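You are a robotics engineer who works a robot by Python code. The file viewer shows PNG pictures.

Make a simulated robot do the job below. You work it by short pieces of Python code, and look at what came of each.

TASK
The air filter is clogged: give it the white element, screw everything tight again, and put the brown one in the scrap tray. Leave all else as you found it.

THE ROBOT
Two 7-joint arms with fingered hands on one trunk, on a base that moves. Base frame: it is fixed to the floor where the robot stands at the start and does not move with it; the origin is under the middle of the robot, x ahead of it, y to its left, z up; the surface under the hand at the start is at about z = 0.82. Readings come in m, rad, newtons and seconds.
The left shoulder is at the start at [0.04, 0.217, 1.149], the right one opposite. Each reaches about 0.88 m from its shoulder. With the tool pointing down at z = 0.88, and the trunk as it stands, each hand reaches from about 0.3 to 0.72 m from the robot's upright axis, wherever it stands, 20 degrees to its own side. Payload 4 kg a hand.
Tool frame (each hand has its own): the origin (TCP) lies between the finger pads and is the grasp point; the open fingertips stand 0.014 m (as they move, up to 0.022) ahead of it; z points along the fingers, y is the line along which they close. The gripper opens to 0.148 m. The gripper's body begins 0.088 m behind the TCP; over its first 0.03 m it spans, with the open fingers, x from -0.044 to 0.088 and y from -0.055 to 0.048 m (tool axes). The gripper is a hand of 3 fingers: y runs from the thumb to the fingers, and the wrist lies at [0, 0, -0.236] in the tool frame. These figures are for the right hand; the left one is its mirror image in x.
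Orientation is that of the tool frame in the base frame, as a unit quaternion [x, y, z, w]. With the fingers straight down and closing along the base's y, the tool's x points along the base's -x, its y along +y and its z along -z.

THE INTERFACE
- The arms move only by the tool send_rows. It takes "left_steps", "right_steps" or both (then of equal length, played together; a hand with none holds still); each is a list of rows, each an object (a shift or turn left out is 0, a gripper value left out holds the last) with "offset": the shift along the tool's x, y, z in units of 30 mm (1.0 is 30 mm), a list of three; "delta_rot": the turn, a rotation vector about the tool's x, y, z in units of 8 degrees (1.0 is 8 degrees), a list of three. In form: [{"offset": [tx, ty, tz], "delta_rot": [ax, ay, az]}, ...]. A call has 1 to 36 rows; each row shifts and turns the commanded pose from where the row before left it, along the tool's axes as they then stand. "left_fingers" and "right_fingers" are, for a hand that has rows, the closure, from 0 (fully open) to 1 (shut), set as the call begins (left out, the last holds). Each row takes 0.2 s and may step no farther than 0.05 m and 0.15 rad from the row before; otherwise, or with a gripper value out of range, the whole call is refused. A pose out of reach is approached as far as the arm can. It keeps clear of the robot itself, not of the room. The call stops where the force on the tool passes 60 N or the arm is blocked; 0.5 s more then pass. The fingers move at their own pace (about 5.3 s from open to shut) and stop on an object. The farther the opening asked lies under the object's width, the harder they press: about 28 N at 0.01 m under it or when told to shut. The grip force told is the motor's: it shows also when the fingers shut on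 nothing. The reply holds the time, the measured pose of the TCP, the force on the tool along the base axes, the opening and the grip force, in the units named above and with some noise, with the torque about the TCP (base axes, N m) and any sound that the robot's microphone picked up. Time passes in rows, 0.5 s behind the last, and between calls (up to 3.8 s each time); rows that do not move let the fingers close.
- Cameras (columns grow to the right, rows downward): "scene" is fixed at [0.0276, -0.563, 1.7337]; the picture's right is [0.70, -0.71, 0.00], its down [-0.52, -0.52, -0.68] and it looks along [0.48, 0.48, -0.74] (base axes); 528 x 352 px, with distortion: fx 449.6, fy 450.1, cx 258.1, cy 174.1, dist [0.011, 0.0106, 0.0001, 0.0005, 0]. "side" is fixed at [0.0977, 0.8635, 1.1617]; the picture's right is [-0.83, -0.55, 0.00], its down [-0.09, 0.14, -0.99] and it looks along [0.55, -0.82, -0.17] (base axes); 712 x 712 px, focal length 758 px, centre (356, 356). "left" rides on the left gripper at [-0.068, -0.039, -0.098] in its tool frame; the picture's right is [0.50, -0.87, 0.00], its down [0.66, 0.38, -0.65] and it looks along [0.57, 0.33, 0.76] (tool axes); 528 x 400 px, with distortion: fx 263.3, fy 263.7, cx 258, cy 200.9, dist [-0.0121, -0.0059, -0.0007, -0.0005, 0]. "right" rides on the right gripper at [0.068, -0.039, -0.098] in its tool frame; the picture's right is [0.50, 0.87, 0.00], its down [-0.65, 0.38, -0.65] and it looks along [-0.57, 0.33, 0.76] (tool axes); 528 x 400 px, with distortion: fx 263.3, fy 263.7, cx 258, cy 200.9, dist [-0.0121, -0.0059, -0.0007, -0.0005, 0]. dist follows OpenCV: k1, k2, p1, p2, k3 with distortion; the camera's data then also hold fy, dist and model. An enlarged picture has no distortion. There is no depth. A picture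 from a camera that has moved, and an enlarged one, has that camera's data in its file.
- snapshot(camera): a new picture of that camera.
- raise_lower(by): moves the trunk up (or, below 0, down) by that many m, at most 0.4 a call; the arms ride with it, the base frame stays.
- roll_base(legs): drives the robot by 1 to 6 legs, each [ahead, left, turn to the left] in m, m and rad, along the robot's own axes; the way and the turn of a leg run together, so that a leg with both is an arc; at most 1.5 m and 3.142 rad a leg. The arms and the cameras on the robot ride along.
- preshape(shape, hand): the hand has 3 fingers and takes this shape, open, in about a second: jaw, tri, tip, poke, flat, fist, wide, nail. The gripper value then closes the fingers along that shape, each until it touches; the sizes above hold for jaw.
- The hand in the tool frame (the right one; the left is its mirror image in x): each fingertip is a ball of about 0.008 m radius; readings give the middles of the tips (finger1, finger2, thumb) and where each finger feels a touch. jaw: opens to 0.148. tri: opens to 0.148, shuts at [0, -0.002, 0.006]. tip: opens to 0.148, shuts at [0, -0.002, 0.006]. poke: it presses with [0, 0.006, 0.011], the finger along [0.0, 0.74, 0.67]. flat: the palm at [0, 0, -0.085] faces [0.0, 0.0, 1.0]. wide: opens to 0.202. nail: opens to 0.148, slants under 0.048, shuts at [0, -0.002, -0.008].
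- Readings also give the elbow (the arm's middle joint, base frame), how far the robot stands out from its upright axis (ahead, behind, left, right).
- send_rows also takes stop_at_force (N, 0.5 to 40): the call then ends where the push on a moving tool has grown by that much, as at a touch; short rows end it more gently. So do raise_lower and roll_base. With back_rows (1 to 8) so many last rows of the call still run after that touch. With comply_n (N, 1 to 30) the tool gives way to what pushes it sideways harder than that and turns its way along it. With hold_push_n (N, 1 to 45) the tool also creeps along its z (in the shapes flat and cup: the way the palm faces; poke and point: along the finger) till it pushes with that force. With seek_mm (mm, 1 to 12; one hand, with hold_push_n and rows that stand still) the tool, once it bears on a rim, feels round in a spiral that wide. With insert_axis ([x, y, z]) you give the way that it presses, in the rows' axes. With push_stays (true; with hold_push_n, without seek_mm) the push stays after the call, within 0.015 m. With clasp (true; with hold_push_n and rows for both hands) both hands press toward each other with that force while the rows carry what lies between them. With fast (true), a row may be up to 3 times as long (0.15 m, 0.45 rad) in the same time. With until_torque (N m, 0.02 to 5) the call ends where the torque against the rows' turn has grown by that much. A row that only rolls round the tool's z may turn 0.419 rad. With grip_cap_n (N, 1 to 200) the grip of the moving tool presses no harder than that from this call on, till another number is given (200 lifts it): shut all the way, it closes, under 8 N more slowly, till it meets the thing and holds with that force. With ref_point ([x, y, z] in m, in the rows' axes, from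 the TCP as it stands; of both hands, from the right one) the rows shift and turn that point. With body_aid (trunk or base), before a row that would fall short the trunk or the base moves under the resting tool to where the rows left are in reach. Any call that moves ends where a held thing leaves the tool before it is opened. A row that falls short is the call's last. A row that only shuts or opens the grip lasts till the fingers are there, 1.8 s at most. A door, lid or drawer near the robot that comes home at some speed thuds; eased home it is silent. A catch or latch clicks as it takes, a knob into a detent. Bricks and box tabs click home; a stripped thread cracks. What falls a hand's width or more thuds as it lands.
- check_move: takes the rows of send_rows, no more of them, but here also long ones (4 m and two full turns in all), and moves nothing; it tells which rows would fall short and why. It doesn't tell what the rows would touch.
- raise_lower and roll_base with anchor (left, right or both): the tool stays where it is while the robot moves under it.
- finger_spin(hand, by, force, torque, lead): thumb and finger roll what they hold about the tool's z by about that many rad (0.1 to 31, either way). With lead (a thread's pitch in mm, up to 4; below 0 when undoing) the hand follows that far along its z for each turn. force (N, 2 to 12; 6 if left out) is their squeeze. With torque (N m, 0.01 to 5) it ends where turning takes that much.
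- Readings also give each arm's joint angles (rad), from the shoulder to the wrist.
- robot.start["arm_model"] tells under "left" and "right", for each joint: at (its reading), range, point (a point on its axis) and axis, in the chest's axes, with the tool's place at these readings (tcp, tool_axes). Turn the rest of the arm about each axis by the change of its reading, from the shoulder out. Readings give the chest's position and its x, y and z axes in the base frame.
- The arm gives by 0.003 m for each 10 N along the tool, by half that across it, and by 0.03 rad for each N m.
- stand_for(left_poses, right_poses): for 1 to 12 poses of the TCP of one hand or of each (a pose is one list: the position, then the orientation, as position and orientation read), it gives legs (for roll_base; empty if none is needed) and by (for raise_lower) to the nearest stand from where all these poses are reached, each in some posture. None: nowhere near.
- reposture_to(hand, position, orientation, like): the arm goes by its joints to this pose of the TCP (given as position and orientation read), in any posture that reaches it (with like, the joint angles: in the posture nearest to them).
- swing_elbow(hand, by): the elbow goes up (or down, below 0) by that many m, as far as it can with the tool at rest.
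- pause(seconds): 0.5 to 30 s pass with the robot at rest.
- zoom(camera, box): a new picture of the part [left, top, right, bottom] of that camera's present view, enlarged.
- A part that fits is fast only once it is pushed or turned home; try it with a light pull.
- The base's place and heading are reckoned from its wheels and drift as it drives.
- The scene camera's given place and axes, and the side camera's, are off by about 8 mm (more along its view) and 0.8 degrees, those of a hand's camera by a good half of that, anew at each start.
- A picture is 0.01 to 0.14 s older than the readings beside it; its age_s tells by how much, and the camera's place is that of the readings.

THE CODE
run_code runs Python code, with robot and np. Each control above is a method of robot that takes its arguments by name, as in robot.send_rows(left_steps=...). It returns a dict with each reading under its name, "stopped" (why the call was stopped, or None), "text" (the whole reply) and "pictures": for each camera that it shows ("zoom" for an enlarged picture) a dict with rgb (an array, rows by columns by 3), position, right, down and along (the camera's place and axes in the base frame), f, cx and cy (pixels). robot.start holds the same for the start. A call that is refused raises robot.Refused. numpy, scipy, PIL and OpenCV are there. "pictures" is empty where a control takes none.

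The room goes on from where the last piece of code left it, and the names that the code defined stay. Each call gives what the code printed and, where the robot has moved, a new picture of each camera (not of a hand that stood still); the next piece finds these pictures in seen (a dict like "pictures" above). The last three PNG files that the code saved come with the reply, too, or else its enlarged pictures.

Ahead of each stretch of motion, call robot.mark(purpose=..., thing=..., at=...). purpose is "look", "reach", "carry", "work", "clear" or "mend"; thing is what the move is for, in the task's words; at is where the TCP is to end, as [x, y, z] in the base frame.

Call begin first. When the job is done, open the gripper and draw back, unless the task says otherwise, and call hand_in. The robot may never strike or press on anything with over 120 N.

Request:
begin()

```text
The code runs in /workdir/runs/start0.
clock: 0.0
left_position: [0.5625, 0.2996, 1.1531]
left_orientation: [0.001, 1.0, 0.0, -0.001]
left_ft_force: [-0.5, -0.8, -0.2]
left_wrist_torque: [-0.03, -0.01, 0.0]
left_finger_gap: 0.1481
left_gripper_force: 0.1
left_shape: jaw
left_fingertips: [[-0.0702, 0.0415, 0.0062], [0.0712, 0.0409, 0.0057], [0.0, -0.0824, 0.0059]]
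left_joint angles: [2.131, 0.621, -1.826, 1.143, -2.037, 2.306, -1.901]
left_elbow: [0.3089, 0.4067, 1.3103]
right_position: [0.4243, -0.5443, 1.0974]
right_orientation: [0.0, 1.0, 0.0, 0.0]
right_ft_force: [0.1, -0.2, 0.0]
right_wrist_torque: [0.0, -0.01, -0.02]
right_finger_gap: 0.1476
right_gripper_force: 0.1
right_shape: jaw
right_fingertips: [[0.0702, 0.0406, 0.0065], [-0.0715, 0.041, 0.0054], [-0.0003, -0.0819, 0.0062]]
right_joint angles: [1.698, 0.148, 1.093, 1.4, 0.286, 2.794, -1.255]
right_elbow: [0.3924, -0.2966, 1.2087]
trunk travel left (down, up): [-0.32, 0.186]
robot x, y, heading: [-0.0017, -0.0011, 0.003]
stands out: [0.657, 0.276, 0.478, 0.636]
chest position: [0.0067, -0.0006, 1.1498]
chest axes: [[1.0, 0.0, -0.0049], [0.0, 1.0, 0.0002], [0.0049, -0.0002, 1.0]]
at 0 s; pictures: scene, right, left, side
```

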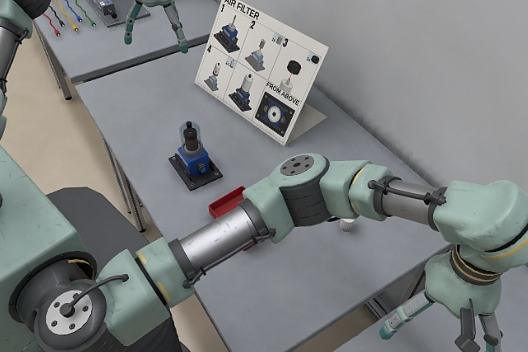

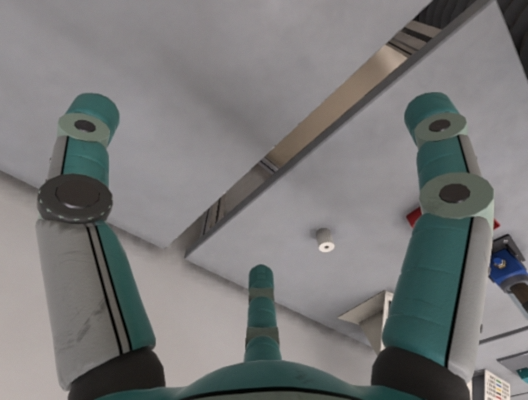

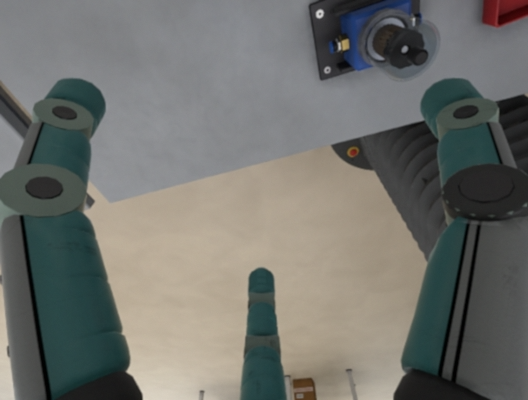

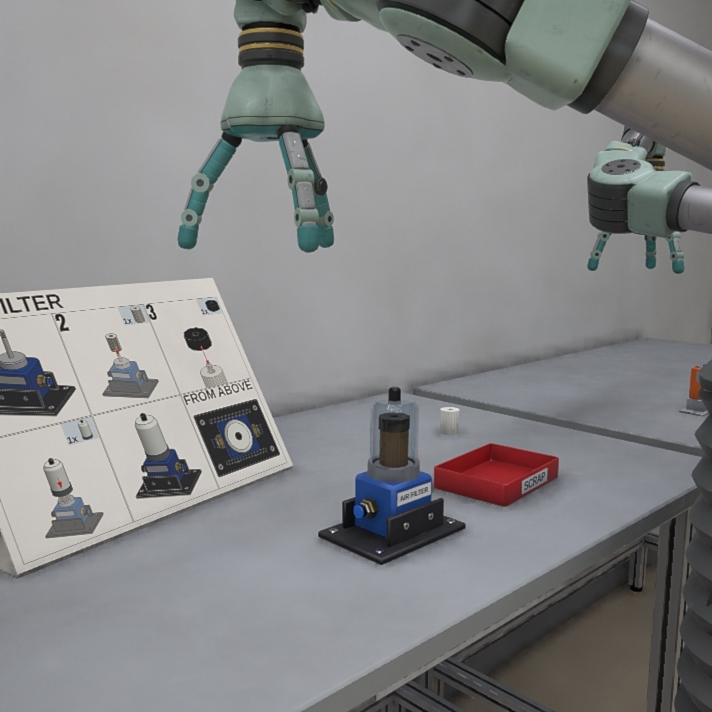

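```python
from PIL import Image
def sv(p,name): Image.fromarray(p['rgb']).save(name)
def zm(cam,box,name=None):
    r=robot.zoom(camera=cam,box=box); p=r['pictures']['zoom']
    if name: sv(p,name)
    return p
z1=zm('side',[310,370,490,570],'a.png')
z2=zm('side',[0,270,300,570],'b.png')
z3=zm('scene',[185,0,340,155],'c.png')
print({k:(v if k!='rgb' else v.shape) for k,v in z1.items()})
print(robot.start.keys())
print(robot.start['arm_model'])
```

```text
{'position': array([0.0977, 0.8635, 1.1617]), 'right': array([-0.8327, -0.5537,  0.    ]), 'down': array([-0.0935,  0.1407, -0.9856]), 'along': array([ 0.5457, -0.8208, -0.1689]), 'f': 2697.8, 'cx': 199.4, 'cy': -49.8, 'age_s': 0.015, 'rgb': (712, 712, 3)}
dict_keys(['stopped', 'text', 'clock', 'left_position', 'left_orientation', 'left_ft_force', 'left_wrist_torque', 'left_finger_gap', 'left_gripper_force', 'left_shape', 'left_fingertips', 'left_joint angles', 'left_elbow', 'right_position', 'right_orientation', 'right_ft_force', 'right_wrist_torque', 'right_finger_gap', 'right_gripper_force', 'right_shape', 'right_fingertips', 'right_joint angles', 'right_elbow', 'trunk travel left (down, up)', 'robot x, y, heading', 'stands out', 'chest position', 'chest axes', 'pictures', 'arm_model'])
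{'left': {'at': [2.13035, 0.62081, -1.82561, 1.14267, -2.03767, 2.30471, -1.90136], 'range': [[-1.15192, 2.96706], [-0.40143, 2.56563], [-2.56563, 2.56563], [0.03491, 2.51327], [-2.86234, 2.86234], [-2.86234, 2.86234], [-3.00197, 3.00197]], 'point': [[0.0344, 0.1466, 0.001], [0.0344, 0.2168, 0.001], [0.1097, 0.2805, 0.0486], [0.3037, 0.4056, 0.1625], [0.3896, 0.3891, 0.1965], [0.5484, 0.2995, 0.2458], [0.549, 0.2994, 0.1908]], 'axis': [[0.0, -1.0, 0.0002], [-0.535, 0.0002, 0.8449], [-0.6872, -0.5817, -0.4351], [0.3938, 0.2049, -0.8961], [-0.8407, 0.4745, -0.2609], [-0.2865, 0.8194, 0.4964], [-0.0099, 0.0011, 1.0]], 'slides': [False, False, False, False, False, False, False], 'tcp': [0.5508, 0.2992, 0.0101], 'tool_axes': [[-1.0, -0.0006, -0.0099], [-0.0006, 1.0, -0.0011], [0.0099, -0.0011, -1.0]]}, 'right': {'at': [1.69768, 0.14905, 1.09205, 1.4001, 0.28676, 2.79497, -1.25419], 'range': [[-1.15192, 2.96706], [-0.40143, 2.56563], [-2.56563, 2.56563], [0.03491, 2.51327], [-2.86234, 2.86234], [-2.86234, 2.86234], [-3.00197, 3.00197]], 'point': [[0.0344, -0.1462, 0.001], [0.0344, -0.2163, 0.001], [0.1418, -0.2326, 0.0153], [0.3867, -0.297, 0.0617], [0.4148, -0.376, 0.1038], [0.4106, -0.5441, 0.1898], [0.4111, -0.5441, 0.1348]], 'axis': [[0.0, -1.0, 0.0002], [0.1314, -0.0002, -0.9913], [0.9803, -0.1485, 0.1299], [0.0488, -0.4558, -0.8888], [-0.0219, -0.8901, 0.4552], [0.2741, -0.8231, -0.4974], [0.0089, -0.0004, -1.0]], 'slides': [False, False, False, False, False, False, False], 'tcp': [0.4127, -0.5442, -0.0459], 'tool_axes': [[-1.0, 0.0, -0.0088], [0.0, 1.0, -0.0004], [0.0089, -0.0004, -1.0]]}}
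at 0 s; pictures: a.png, b.png, c.png
```

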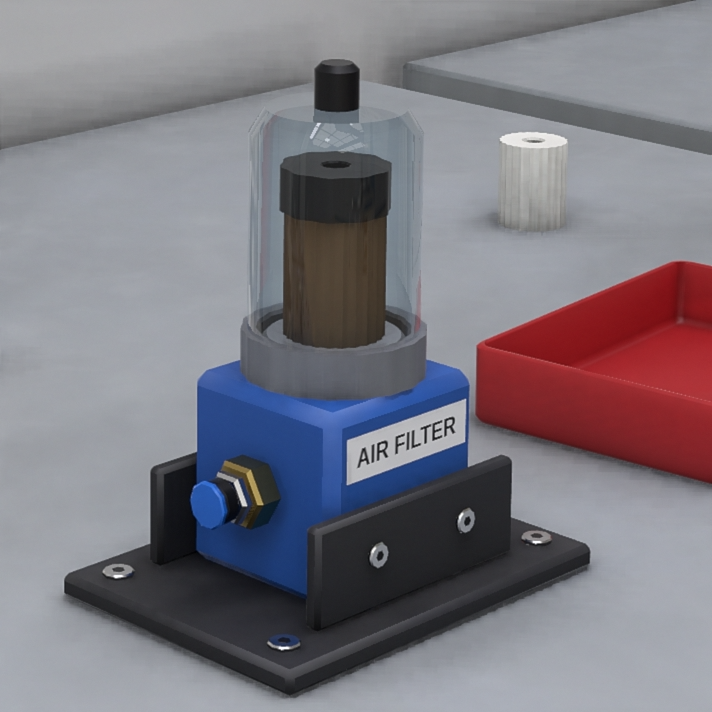

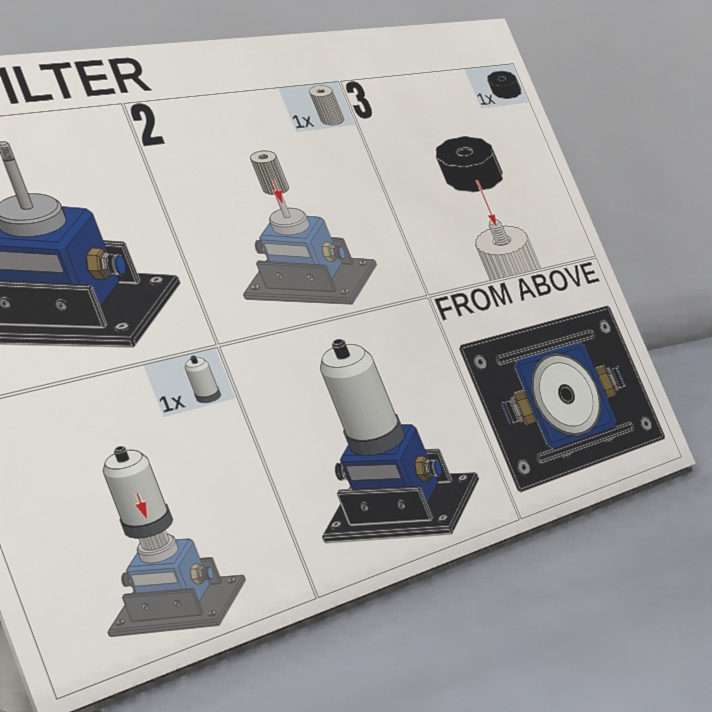

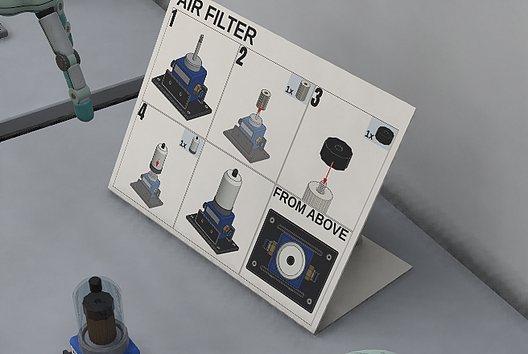

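```python
zs=zm('side',[335,375,455,495],'a.png')
zc=zm('scene',[150,110,240,200],'b.png')
zl=zm('left',[295,0,455,120],'c.png')
for z in (zs,zc,zl): print({k:(v if k!='rgb' else v.shape) for k,v in z.items()})
```

```text
{'position': array([0.0977, 0.8635, 1.1617]), 'right': array([-0.8327, -0.5537,  0.    ]), 'down': array([-0.0935,  0.1407, -0.9856]), 'along': array([ 0.5457, -0.8208, -0.1689]), 'f': 4496.3, 'cx': 124.6, 'cy': -112.7, 'age_s': 0.015, 'rgb': (712, 712, 3)}
{'position': array([ 0.0276, -0.563 ,  1.7337]), 'right': array([ 0.7029, -0.7113,  0.    ]), 'down': array([-0.5231, -0.5169, -0.6776]), 'along': array([ 0.482 ,  0.4763, -0.7354]), 'f': 1770.1, 'cx': 512.2, 'cy': 252.1, 'age_s': 0.038, 'rgb': (354, 528, 3)}
{'position': array([0.6308, 0.2589, 1.2519]), 'right': array([-4.997e-01, -8.661e-01, -5.000e-04]), 'down': array([-0.6562,  0.3782,  0.653 ]), 'along': array([-0.5655,  0.3267, -0.7573]), 'f': 844.6, 'cx': -119.1, 'cy': 657.9, 'age_s': 0.021, 'rgb': (399, 528, 3)}
at 0 s; pictures: a.png, b.png, c.png
```

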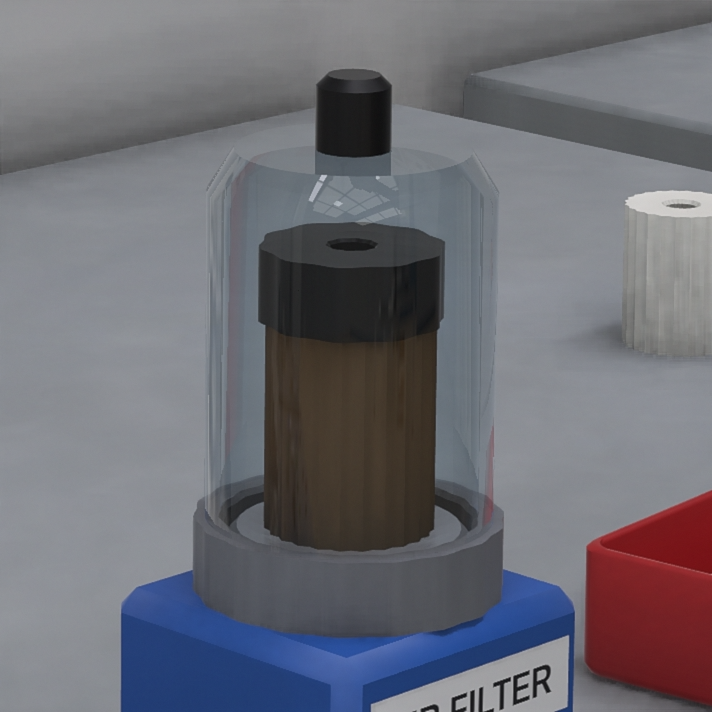

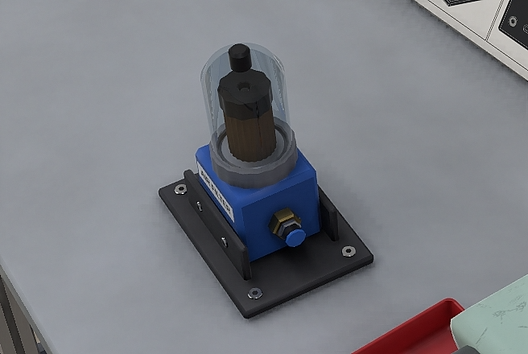

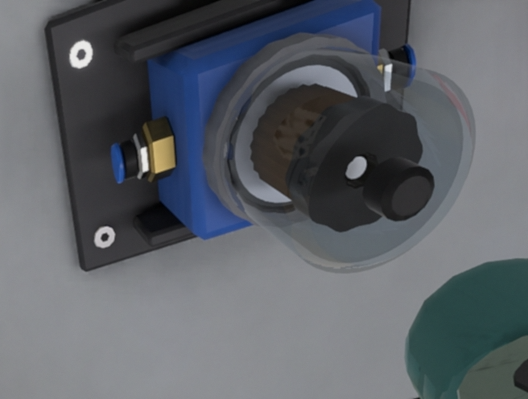

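```python
zs2=zm('side',[420,390,570,540],'a.png')
zc2=zm('scene',[300,185,390,245],'b.png')
zr=zm('right',[280,205,370,273],'c.png')
for z in (zs2,zc2,zr): print({k:(v if k!='rgb' else v.shape) for k,v in z.items()})
```

```text
{'position': array([0.0977, 0.8635, 1.1617]), 'right': array([-0.8327, -0.5537,  0.    ]), 'down': array([-0.0935,  0.1407, -0.9856]), 'along': array([ 0.5457, -0.8208, -0.1689]), 'f': 3597.0, 'cx': -303.8, 'cy': -161.4, 'age_s': 0.015, 'rgb': (712, 712, 3)}
{'position': array([ 0.0276, -0.563 ,  1.7337]), 'right': array([ 0.7029, -0.7113,  0.    ]), 'down': array([-0.5231, -0.5169, -0.6776]), 'along': array([ 0.482 ,  0.4763, -0.7354]), 'f': 2641.4, 'cx': -246.0, 'cy': -62.9, 'age_s': 0.038, 'rgb': (354, 528, 3)}
{'position': array([ 0.356 , -0.5852,  1.1962]), 'right': array([-0.4985,  0.8669, -0.0009]), 'down': array([0.6562, 0.3781, 0.6531]), 'along': array([ 0.5664,  0.325 , -0.7573]), 'f': 1536.0, 'cx': -128.7, 'cy': -23.4, 'age_s': 0.039, 'rgb': (399, 528, 3)}
at 0 s; pictures: a.png, b.png, c.png
```

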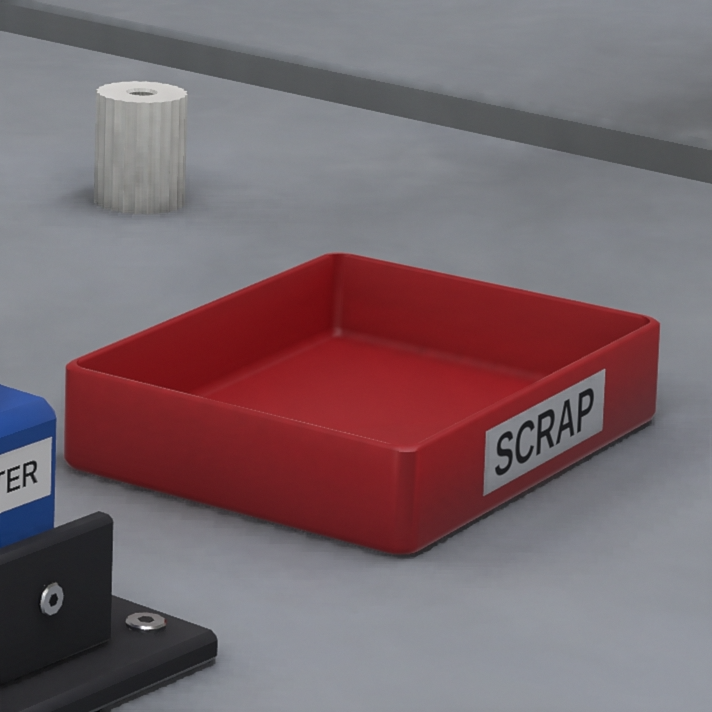

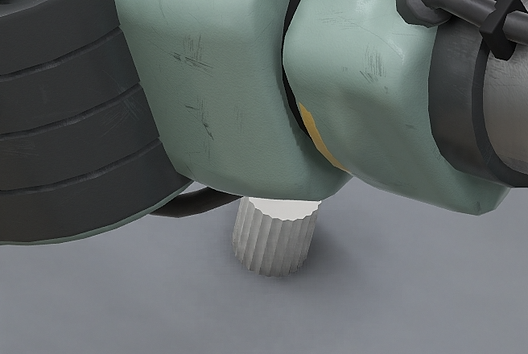

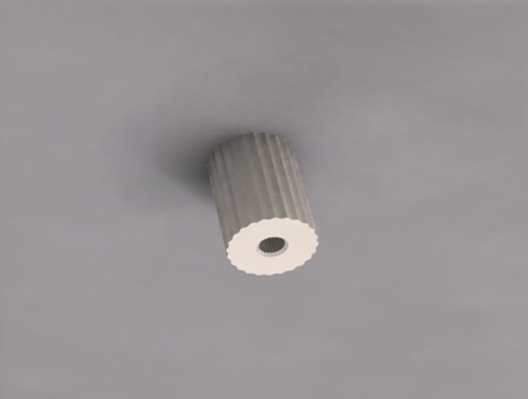

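```python
from scipy.spatial.transform import Rotation as Rot
import cv2
np.set_printoptions(precision=4,suppress=True,linewidth=150)
def ray(p,u,v):
    if p.get('dist') is not None:
        K=np.array([[p['f'],0,p['cx']],[0,p.get('fy',p['f']),p['cy']],[0,0,1]])
        x,y=cv2.undistortPoints(np.array([[[u,v]]],float),K,np.array(p['dist'],float))[0,0]
    else:
        x=(u-p['cx'])/p['f']; y=(v-p['cy'])/p['f']
    d=np.array(p['along'])+x*np.array(p['right'])+y*np.array(p['down'])
    return np.array(p['position']),d/np.linalg.norm(d)
def proj(p,X):
    d=np.array(X)-p['position']; z=d@p['along']; x=d@p['right']/z; y=d@p['down']/z
    if p.get('dist') is not None:
        k1,k2,p1,p2,k3=p['dist']; r2=x*x+y*y; s=1+k1*r2+k2*r2*r2+k3*r2**3
        x,y=x*s+2*p1*x*y+p2*(r2+2*x*x), y*s+p1*(r2+2*y*y)+2*p2*x*y
    return np.array([p['cx']+p['f']*x,p['cy']+p.get('fy',p['f'])*y])
def tri(*rs):
    A=np.zeros((3,3));b=np.zeros(3)
    for o,d in rs:
        M=np.eye(3)-np.outer(d,d);A+=M;b+=M@o
    X=np.linalg.solve(A,b)
    return X,[round(float(np.linalg.norm(np.cross(X-o,d))),4) for o,d in rs]
def onz(r,z):
    o,d=r; return o+d*(z-o[2])/d[2]
print('nipple top',tri(ray(zs,354,75),ray(zc,239,50),ray(zl,409,194)))
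print('nut top',tri(ray(zs,352,244),ray(zc,244,87),ray(zl,360,169)))
print('white top',tri(ray(zs2,142,92),ray(zr,272,246),ray(zc2,283,198)))
for n,(u,v) in dict(a=(66,365),b=(335,253),c=(659,318),d=(407,452)).items():
    print(n,onz(ray(zs2,u,v),0.85))
for n,(u,v) in dict(a=(66,468),c=(657,420),d=(407,557)).items():
    print(n,onz(ray(zs2,u,v),0.82))
# plate screws
print(tri(ray(z1,284,640),ray(zc,181,189),ray(zl,104,237)))
print(tri(ray(z1,118,570),ray(zl,81,54)))
print(tri(ray(z1,536,537),ray(zc,254,293)))
print({k:{kk:vv for kk,vv in v.items() if kk!='rgb'} for k,v in robot.start['pictures'].items()})
```

```text
nipple top (array([0.5127, 0.1622, 0.991 ]), [0.0039, 0.0033, 0.0031])
nut top (array([0.5126, 0.1625, 0.9591]), [0.004, 0.0035, 0.0033])
white top (array([ 0.651 , -0.2553,  0.8566]), [0.0022, 0.0033, 0.0015])
a [0.5421 0.0103 0.85  ]
b [ 0.5248 -0.1329  0.85  ]
c [ 0.4199 -0.123   0.85  ]
d [0.4355 0.0253 0.85  ]
a [0.5419 0.0095 0.82  ]
c [ 0.4185 -0.1213  0.82  ]
d [0.4363 0.0207 0.82  ]
(array([0.4903, 0.2275, 0.8331]), [0.0046, 0.0047, 0.0044])
(array([0.5592, 0.2096, 0.8285]), [0.0033, 0.0033])
(array([0.466 , 0.1183, 0.8307]), [0.003, 0.003])
{'scene': {'position': array([ 0.0276, -0.563 ,  1.7337]), 'right': array([ 0.7029, -0.7113,  0.    ]), 'down': array([-0.5231, -0.5169, -0.6776]), 'along': array([ 0.482 ,  0.4763, -0.7354]), 'f': 449.6, 'cx': 258.1, 'cy': 174.1, 'fy': 450.1, 'dist': array([0.011 , 0.0106, 0.0001, 0.0005, 0.    ]), 'model': 'radial', 'age_s': 0.038}, 'right': {'position': array([ 0.356 , -0.5852,  1.1962]), 'right': array([-0.4985,  0.8669, -0.0009]), 'down': array([0.6562, 0.3781, 0.6531]), 'along': array([ 0.5664,  0.325 , -0.7573]), 'f': 263.3, 'cx': 258.0, 'cy': 200.9, 'fy': 263.7, 'dist': array([-0.0121, -0.0059, -0.0007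, -0.0005,  0.    ]), 'model': 'radial', 'age_s': 0.039}, 'left': {'position': array([0.6308, 0.2589, 1.2519]), 'right': array([-0.4997, -0.8661, -0.0005]), 'down': array([-0.6562,  0.3782,  0.653 ]), 'along': array([-0.5655,  0.3267, -0.7573]), 'f': 263.3, 'cx': 258.0, 'cy': 200.9, 'fy': 263.7, 'dist': array([-0.0121, -0.0059, -0.0007, -0.0005,  0.    ]), 'model': 'radial', 'age_s': 0.021}, 'side': {'position': array([0.0977, 0.8635, 1.1617]), 'right': array([-0.8327, -0.5537,  0.    ]), 'down': array([-0.0935,  0.1407, -0.9856]), 'along': array([ 0.5457, -0.8208, -0.1689]), 'f': 757.8, 'cx': 356.0, 'cy': 356.0, 'age_s': 0.015}}
at 0 s; pictures: none, as the robot has not moved
```

```python
P0=robot.start['pictures']
for a,b in [((213,278),(328,47)),((293,466),(287,147)),((17,577),(195,82))]:
    print('card',tri(ray(P0['side'],*a),ray(P0['scene'],*b)))
for uv in [(75,86),(230,350),(452,245)]: print('table',onz(ray(P0['scene'],*uv),0.82))
print('table corner L',onz(ray(P0['left'],111,203),0.82))
S=dict(robot.start)
def upd(r):
    for k,v in r.items():
        if k!='pictures': S[k]=v
    return r
def pose(h): return np.array(S[h+'_position'],float),Rot.from_quat(S[h+'_orientation'])
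DOWN=Rot.from_quat([0,1,0,0])
def Rz(a): return Rot.from_rotvec([0,0,a])*DOWN
def yaw(h):
    m=(pose(h)[1]*DOWN.inv()).as_matrix(); return float(np.arctan2(m[1,0],m[0,0]))
def rows_from(poses,p,R):
    out=[]
    for q,Q in poses:
        out.append({'offset':(R.inv().apply(q-p)/0.03).tolist(),'delta_rot':((R.inv()*Q).as_rotvec()/np.radians(8)).tolist()})
        p,R=q,Q
    return out
def path(p,R,pts,Q,v=0.03,w=0.11,n=None,rfrac=1.0):
    # smooth curve through control points (corner-cut), eased in and out
    c=np.array([p]+[np.array(x,float) for x in pts])
    for _ in range(4):
        if len(c)>2:
            m=[c[0]]
            for i in range(len(c)-1):
                if i>0: m.append(.75*c[i]+.25*c[i+1])
                if i<len(c)-2: m.append(.25*c[i]+.75*c[i+1])
            m.append(c[-1]); c=np.array(m)
    s=np.r_[0,np.cumsum(np.linalg.norm(np.diff(c,axis=0),axis=1))]; L=s[-1]
    rv=(R.inv()*Q).as_rotvec(); A=np.linalg.norm(rv)
    if n is None: n=int(min(36,max(2,np.ceil(max(L/v,A/w/rfrac)*1.25))))
    t=(np.arange(n)+.5)/n; vel=np.minimum(1,np.minimum(t,1-t)/0.2); u=np.cumsum(vel)/vel.sum()
    return [(np.array([np.interp(x*L,s,c[:,k]) for k in range(3)]),R*Rot.from_rotvec(rv*min(1,x/rfrac))) for x in u]
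def plan(h,pts,Q=None,**k):
    p,R=pose(h); Q=R if Q is None else Q
    return rows_from(path(p,R,pts,Q,**k),p,R)
def clo(gap): return float(np.clip(1-gap/0.148,0,1))
def show(h,r=None):
    p,R=pose(h)
    print(h,'t',S['clock'],'p',p,'yaw %.3f'%yaw(h),'zax',R.apply([0,0,1])[:2],'F',S[h+'_ft_force'],'T',S[h+'_wrist_torque'],'gap',S[h+'_finger_gap'],'gf',S[h+'_gripper_force'],'j7',S[h+'_joint angles'][6],'stop',S['stopped'])
def send(h,rows,fingers=None,**k):
    a={h+'_steps':rows}
    if fingers is not None: a[h+'_fingers']=fingers
    r=upd(robot.send_rows(**a,**k)); show(h)
    for kk in r:
        if kk not in robot.start: print('   ',kk,':',r[kk])
    return r
AX=np.array([0.5127,0.1622])
rows=plan('left',[[*AX,1.08],[*AX,1.02]],Rz(-0.9))
print(len(rows)); print(robot.check_move(left_steps=rows)['text'])
```

```text
card (array([0.9006, 0.0417, 1.0877]), [0.0023, 0.0023])
card (array([0.7565, 0.0403, 0.823 ]), [0.0029, 0.0029])
card (array([0.7667, 0.4677, 0.8254]), [0.006, 0.006])
table [0.4798 0.7497 0.82  ]
table [ 0.2416 -0.2713  0.82  ]
table [ 0.7895 -0.4659  0.82  ]
table corner L [0.4636 0.7272 0.82  ]
11
every row is in reach
left fingertips at the last pose, as now bent (base frame): [[0.588, 0.131, 1.015], [0.499, 0.242, 1.014], [0.447, 0.11, 1.014]]
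at 0 s; pictures: scene, side
```

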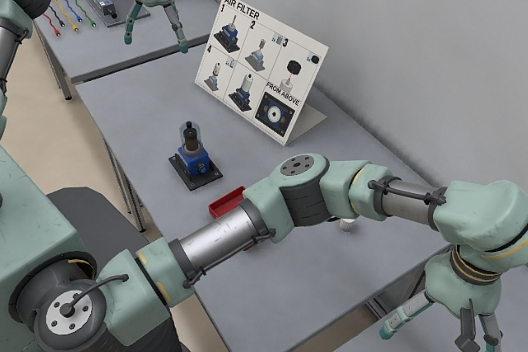

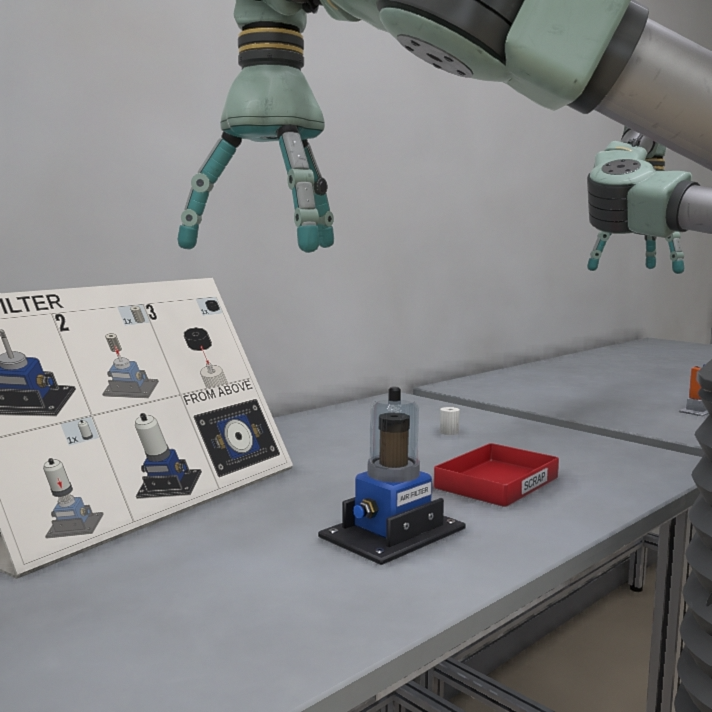

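```python
def tips(h):
    p,R=pose(h); return p+R.apply(np.array(S[h+'_fingertips']))
def over(p,pts,name,rad=0.008):
    im=p['rgb'].copy()
    for X in pts:
        u=proj(p,X); z=(X-p['position'])@p['along']
        cv2.circle(im,(int(round(u[0]*16)),int(round(u[1]*16))),int(16*rad*p['f']/z),(255,255,0),1,cv2.LINE_AA,4)
        cv2.circle(im,(int(round(u[0])),int(round(u[1]))),1,(255,0,0),-1)
    Image.fromarray(im).save(name)
c1=zm('side',[170,130,350,310]); c2=zm('side',[575,190,695,310]); c3=zm('scene',[110,0,200,60])
tl0=tips('left'); tr0=tips('right')
over(c1,tl0,'a.png'); over(c2,tr0,'b.png'); over(c3,tl0,'c.png')
print([proj(c1,x) for x in tl0],[proj(c2,x) for x in tr0],[proj(c3,x) for x in tl0])
```

```text
[array([ 88.3838, 443.0768]), array([558.0734, 446.8623]), array([625.0362, 436.3175])] [array([618.7028, 467.686 ]), array([116.1707, 449.5758]), array([459.0912, 441.7928])] [array([370.6841, 137.2034]), array([ 97.3894, 260.3838]), array([422.8595, 310.0179])]
at 0 s; pictures: a.png, b.png, c.png
```

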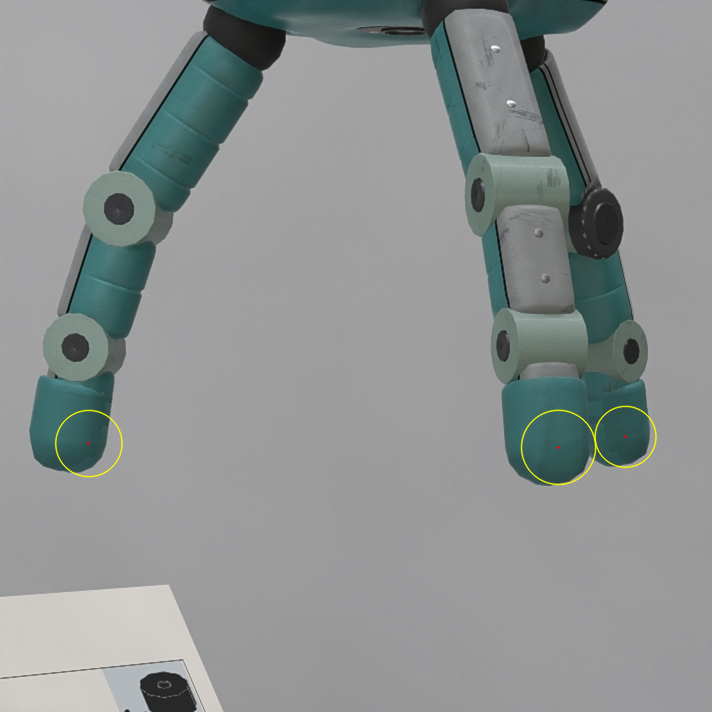

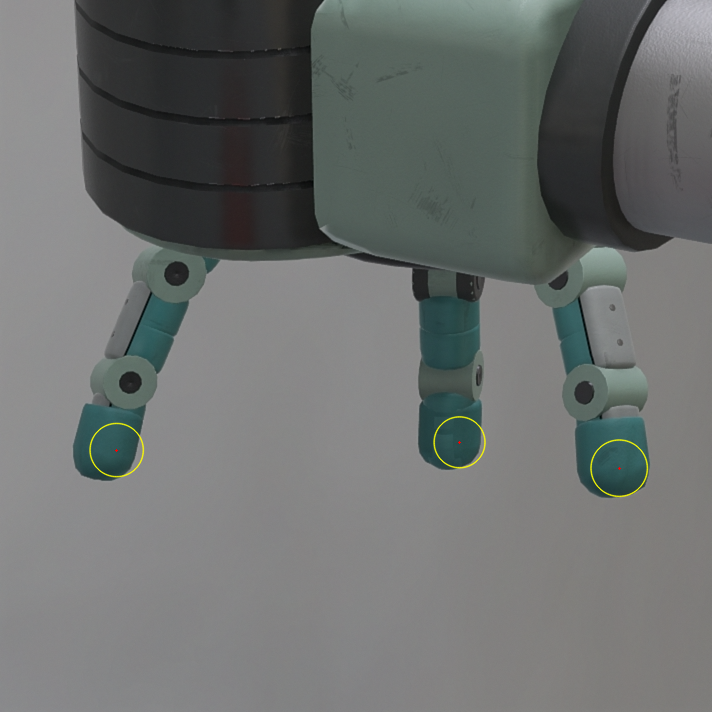

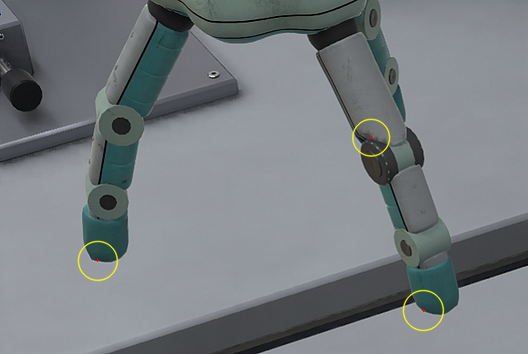

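```python
AX=np.array([0.5095,0.1635])
robot.mark(purpose='reach',thing='air filter bowl',at=[*AX,0.955])
r=send('left',plan('left',[[*AX,1.08],[*AX,1.0]],Rz(-0.9)),fingers=clo(0.085))
print(r['text'])
c1=zm('side',[325,340,465,480]); c3=zm('scene',[145,100,235,160]); 
tl=tips('left'); over(c1,tl,'a.png'); over(c3,tl,'b.png')
hl1=zm('left',[130,100,390,300],'c.png'); pl1=pose('left')
print([proj(c1,x) for x in tl],[proj(c3,x) for x in tl])
```

```text
left t 3.5 p [0.5095 0.162  1.0001] yaw -0.898 zax [0.0017 0.0036] F [0.0, 0.6, -0.7] T [0.02, 0.01, 0.0] gap 0.0849 gf 0.0 j7 -2.004 stop None
    left joints allow a turn about the tool's z of : [1.047, -5.411]
clock: 3.5
left_position: [0.5095, 0.162, 1.0001]
left_orientation: [0.434, 0.901, 0.002, 0.0]
left_ft_force: [0.0, 0.6, -0.7]
left_wrist_torque: [0.02, 0.01, 0.0]
left_finger_gap: 0.0849
left_gripper_force: 0.0
left_shape: jaw
left_fingertips: [[-0.0432, 0.0255, 0.0052], [0.0434, 0.025, 0.0059], [0.0005, -0.0512, 0.0059]]
left_joint angles: [1.819, 0.597, -1.656, 1.702, -2.002, 1.944, -2.004]
left_elbow: [0.3517, 0.3975, 1.2261]
right_position: [0.4241, -0.5444, 1.0972]
right_orientation: [0.0, 1.0, 0.0, 0.0]
right_ft_force: [-0.3, 0.2, -0.6]
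right_wrist_torque: [-0.01, -0.01, -0.01]
right_finger_gap: 0.1476
right_gripper_force: 0.1
right_shape: jaw
right_fingertips: [[0.0702, 0.0406, 0.0065], [-0.0715, 0.041, 0.0054], [-0.0003, -0.0819, 0.0062]]
right_joint angles: [1.698, 0.148, 1.093, 1.4, 0.286, 2.794, -1.253]
right_elbow: [0.392, -0.2952, 1.2117]
left joints allow a turn about the tool's z of: [1.047, -5.411]
trunk travel left (down, up): [-0.32, 0.186]
robot x, y, heading: [-0.0017, -0.0011, 0.003]
stands out: [0.586, 0.276, 0.464, 0.636]
chest position: [0.0067, -0.001, 1.1498]
chest axes: [[1.0, 0.0, -0.0049], [0.0, 1.0, 0.0005], [0.0049, -0.0005, 1.0]]
[array([230.3177, 171.3504]), array([277.2717, 255.3748]), array([604.5588, 208.2361])] [array([358.1914, 106.3409]), array([160.639,  94.222]), array([219.4794, 221.1921])]
at 4 s; pictures: scene, left, side, a.png, b.png, c.png
```

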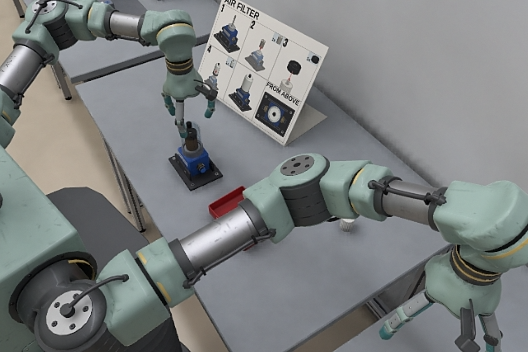

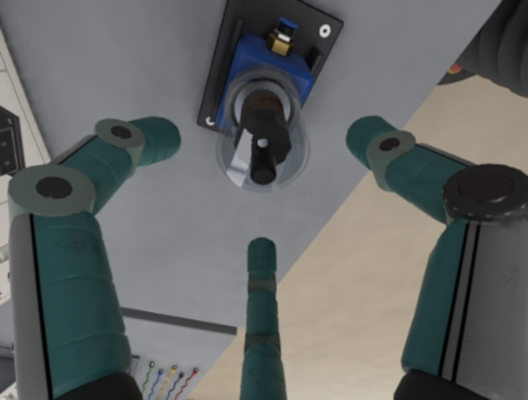

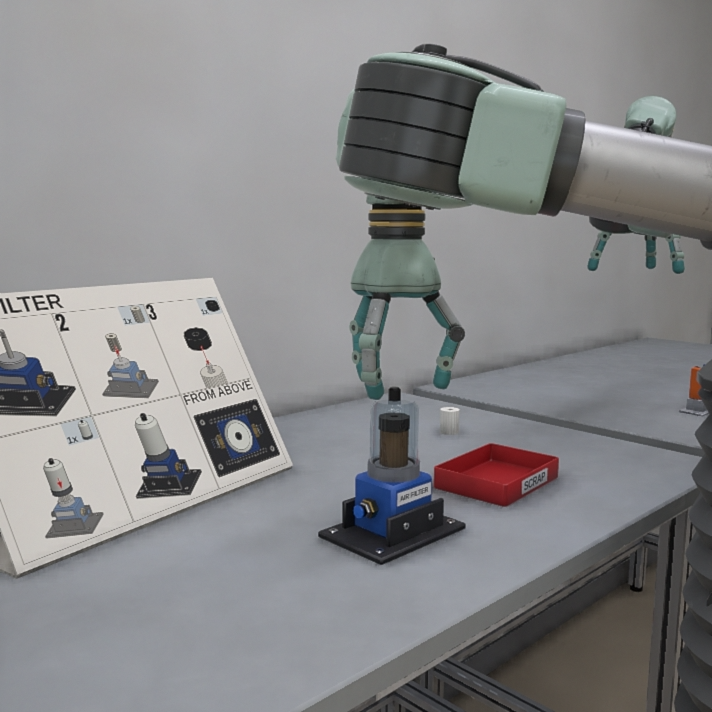

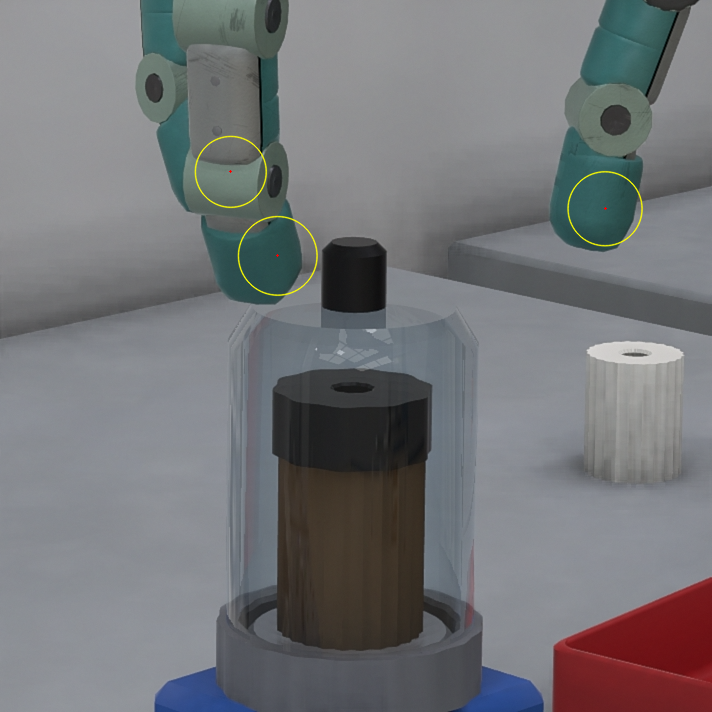

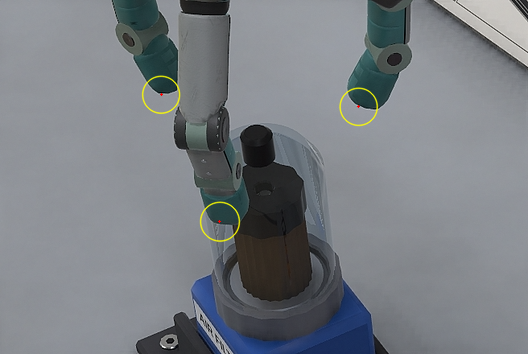

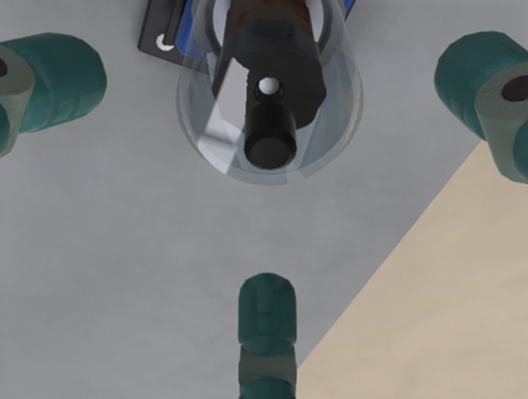

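```python
print(tri(ray(c1,368,242),ray(c3,255,150)))
print(tri(ray(c1,368,242),ray(c3,255,150),ray(hl1,270,151)))
print(tri(ray(c1,367,387),ray(c3,262,205)))
print(tri(ray(hl1,270,151),ray(zl,409,194)))
print('stud top',tri(ray(hl1,268.5,86),ray(zl,355,166)))
print([proj(hl1,x) for x in tl])
```

```text
(array([0.5112, 0.1603, 0.9874]), [0.0007, 0.0007])
(array([0.5095, 0.1608, 0.9881]), [0.0011, 0.002, 0.0024])
(array([0.5109, 0.1609, 0.9555]), [0.0008, 0.0008])
(array([0.5082, 0.1598, 0.9897]), [0.001, 0.001])
stud top (array([0.5085, 0.1601, 0.955 ]), [0.0013, 0.0013])
[array([59.9568, 77.5286]), array([261.034 , 294.7238]), array([464.8212,  72.939 ])]
at 4 s; pictures: none, as the robot has not moved
```

```python
AX=np.array([0.5095,0.1605])
robot.mark(purpose='reach',thing='air filter bowl',at=[*AX,0.95])
r=send('left',plan('left',[[*AX,0.95]],Rz(-1.62),w=0.13),fingers=clo(0.068))
hl2=zm('left',[130,100,390,300],'c.png'); pl2=pose('left')
c1=zm('side',[325,360,465,500]); over(c1,tips('left'),'a.png')
print(S['left_fingertips'])
```

```text
left t 5.3 p [0.5088 0.1605 0.9499] yaw -1.616 zax [0.0014 0.0014] F [-0.8, -0.1, 0.3] T [0.03, 0.03, -0.01] gap 0.0682 gf 0.1 j7 -2.628 stop None
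    left joints allow a turn about the tool's z of : [0.349, -6.109]
[[-0.0376, 0.0219, 0.0065], [0.0352, 0.0209, 0.0056], [0.0007, -0.042, 0.0065]]
at 5 s; pictures: scene, left, side, c.png, a.png
```

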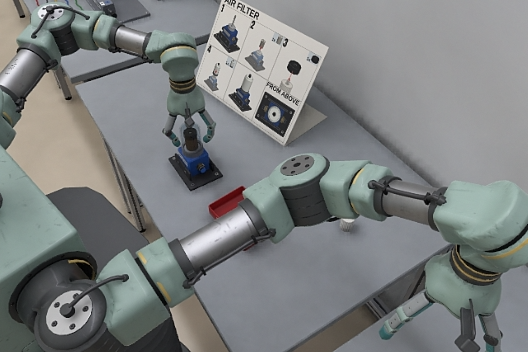

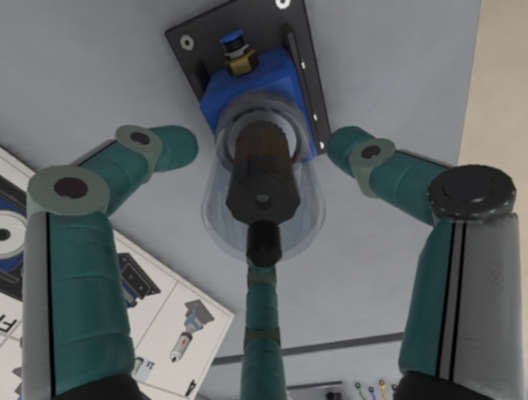

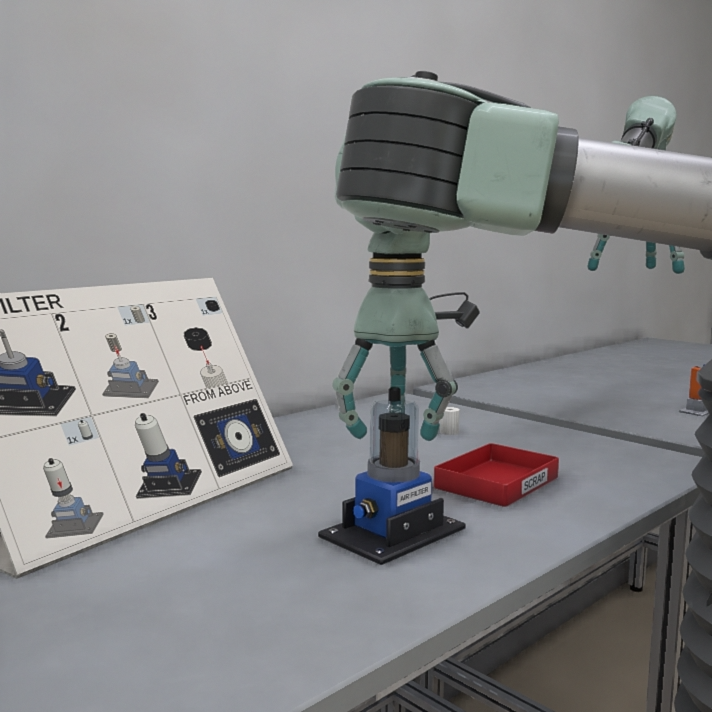

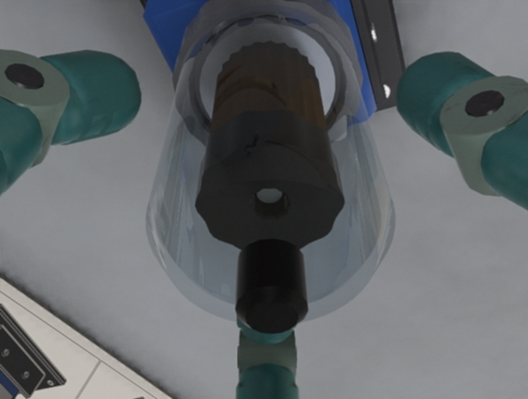

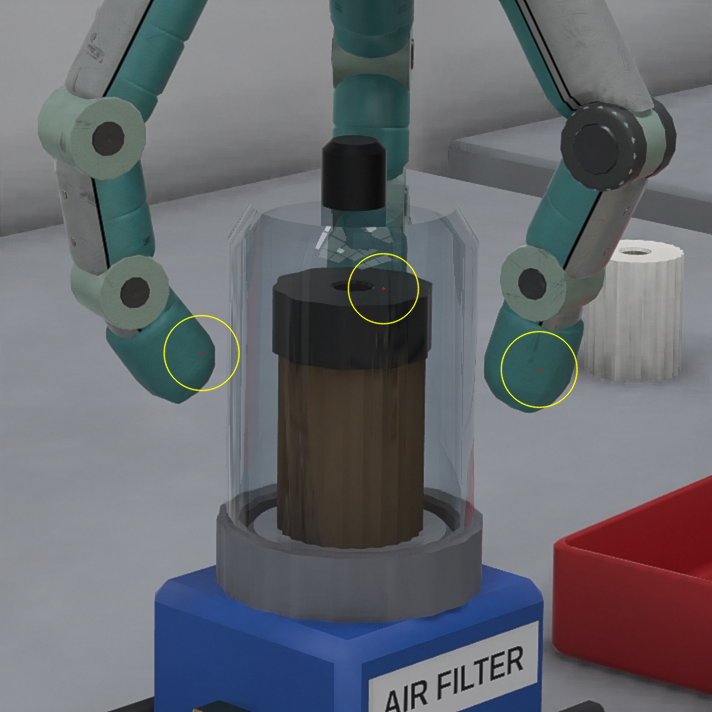

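```python
print('nipple',tri(ray(hl1,270,151),ray(zl,409,194),ray(hl2,272,309)))
print('stud',tri(ray(hl1,268.5,86),ray(zl,355,166),ray(hl2,270,193)))
Z={'offset':[0,0,0],'delta_rot':[0,0,0]}
r=send('left',[Z],fingers=clo(0.040))
print(r['text'])
```

```text
nipple (array([0.5075, 0.1602, 0.9889]), [0.0006, 0.0015, 0.0011])
stud (array([0.5079, 0.1606, 0.9546]), [0.0007, 0.0019, 0.0013])
left t 6.5 p [0.5081 0.1612 0.9505] yaw -1.613 zax [-0.0014  0.0014] F [-1.7, -0.2, 0.3] T [0.06, 0.03, 0.03] gap 0.0499 gf 28.1 j7 -2.625 stop None
    left_mean force : [-0.47, 0.25, 0.02]
    left_touch : [[-0.0235, 0.0145, 0.0055], [0.0238, 0.0133, 0.0047], [-0.0001, -0.0261, 0.0047]]
    right_mean force : [-0.18, -0.04, -0.07]
    left joints allow a turn about the tool's z of : [0.349, -6.109]
clock: 6.5
left_position: [0.5081, 0.1612, 0.9505]
left_orientation: [0.722, 0.692, 0.0, -0.001]
left_ft_force: [-1.7, -0.2, 0.3]
left_mean force: [-0.47, 0.25, 0.02]
left_wrist_torque: [0.06, 0.03, 0.03]
left_finger_gap: 0.0499
left_gripper_force: 28.1
left_shape: jaw
left_fingertips: [[-0.0269, 0.0152, 0.0055], [0.0282, 0.0168, 0.0055], [-0.0004, -0.0305, 0.0052]]
left_touch: [[-0.0235, 0.0145, 0.0055], [0.0238, 0.0133, 0.0047], [-0.0001, -0.0261, 0.0047]]
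left_joint angles: [1.775, 0.595, -1.752, 1.731, -1.976, 1.784, -2.625]
left_elbow: [0.354, 0.3951, 1.2081]
right_position: [0.4241, -0.5442, 1.0973]
right_orientation: [0.0, 1.0, 0.0, 0.0]
right_ft_force: [0.5, 0.0, 0.6]
right_mean force: [-0.18, -0.04, -0.07]
right_wrist_torque: [-0.01, 0.01, 0.02]
right_finger_gap: 0.1476
right_gripper_force: 0.1
right_shape: jaw
right_fingertips: [[0.0702, 0.0406, 0.0065], [-0.0715, 0.041, 0.0054], [-0.0003, -0.0819, 0.0062]]
right_joint angles: [1.698, 0.148, 1.093, 1.4, 0.284, 2.794, -1.253]
right_elbow: [0.392, -0.2952, 1.2117]
left joints allow a turn about the tool's z of: [0.349, -6.109]
trunk travel left (down, up): [-0.32, 0.186]
robot x, y, heading: [-0.0017, -0.0011, 0.003]
stands out: [0.566, 0.276, 0.466, 0.635]
chest position: [0.0067, -0.0008, 1.1498]
chest axes: [[1.0, 0.0, -0.0049], [0.0, 1.0, 0.0004], [0.0049, -0.0004, 1.0]]
at 7 s; pictures: scene, left, side
```

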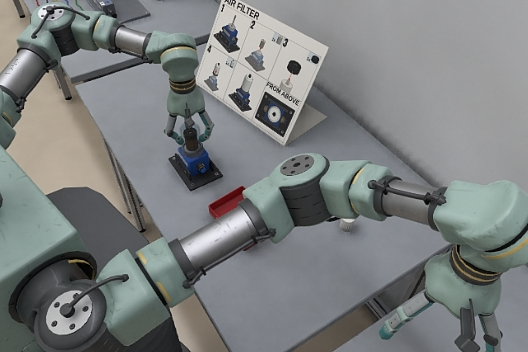

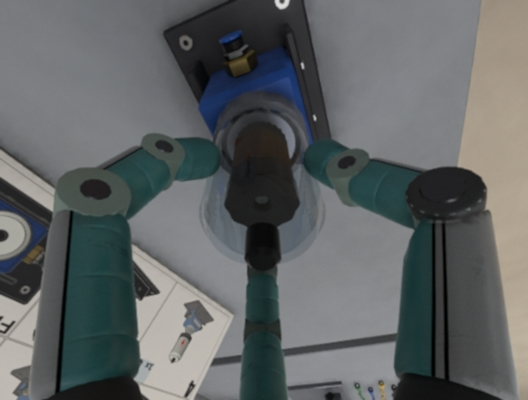

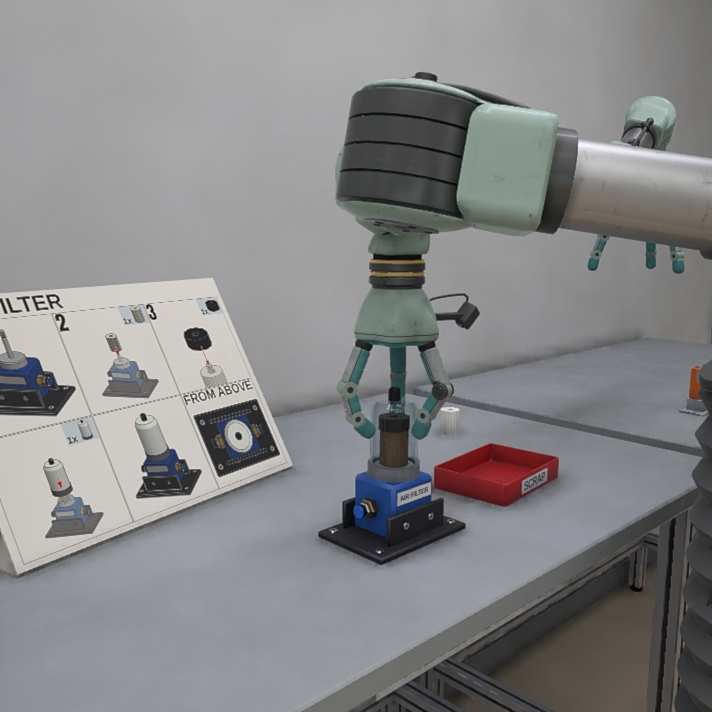

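```python
def turn_rows(ang,dz=0.0,w=0.4,n=None):
    # ang: about base z (ccw from above >0); dz: up
    if n is None: n=int(np.ceil(abs(ang)/w))
    wt=np.ones(n)
    if n>=6: wt=np.r_[0.5,np.ones(n-1),0.5]
    wt=wt/wt.sum()
    return [{'offset':[0,0,float(-dz*k/0.03)],'delta_rot':[0,0,float(-ang*k/np.radians(8))]} for k in wt]
def send(h,rows,fingers=None,**k):
    a={h+'_steps':rows}
    if fingers is not None: a[h+'_fingers']=fingers
    r=upd(robot.send_rows(**a,**k)); show(h)
    o='right' if h=='left' else 'left'
    for kk in r:
        if kk not in robot.start and not kk.startswith(o): print('   ',kk,':',r[kk])
    return r
robot.mark(purpose='work',thing='air filter bowl',at=[0.5085,0.161,0.95])
for i in range(3):
    r=send('left',turn_rows(0.07))
zz=zm('side',[335,375,455,495],'a.png'); zz=zm('side',[310,370,490,570],'b.png')
```

```text
left t 7.2 p [0.5084 0.1627 0.9491] yaw -1.552 zax [ 0.0015 -0.0042] F [-1.2, 1.5, 0.1] T [0.01, 0.02, -0.19] gap 0.0498 gf 28.0 j7 -2.566 stop None
    left_touch : [[-0.0235, 0.0123, 0.004], [0.0216, 0.0154, 0.0048], [-0.0002, -0.0255, 0.0044]]
    left joints allow a turn about the tool's z of : [0.349, -6.109]
left t 8.0 p [0.5084 0.1627 0.9491] yaw -1.487 zax [-0.0014 -0.0015] F [-0.5, 2.3, 1.2] T [0.0, 0.0, -0.37] gap 0.0497 gf 27.5 j7 -2.506 stop None
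    left_touch : [[-0.0238, 0.0118, 0.0054], [0.0227, 0.0149, 0.0051], [0.0003, -0.0263, 0.0057]]
    left joints allow a turn about the tool's z of : [0.524, -5.934]
left t 8.7 p [0.5084 0.1622 0.9491] yaw -1.418 zax [ 0.0002 -0.0028] F [-0.6, 1.5, -0.3] T [-0.02, -0.01, -0.35] gap 0.0498 gf 27.4 j7 -2.436 stop None
    left_touch : [[-0.0238, 0.0129, 0.0053], [0.0237, 0.0149, 0.0053], [-0.0002, -0.0262, 0.0057]]
    left joints allow a turn about the tool's z of : [0.524, -5.934]
at 9 s; pictures: scene, left, side, a.png, b.png
```

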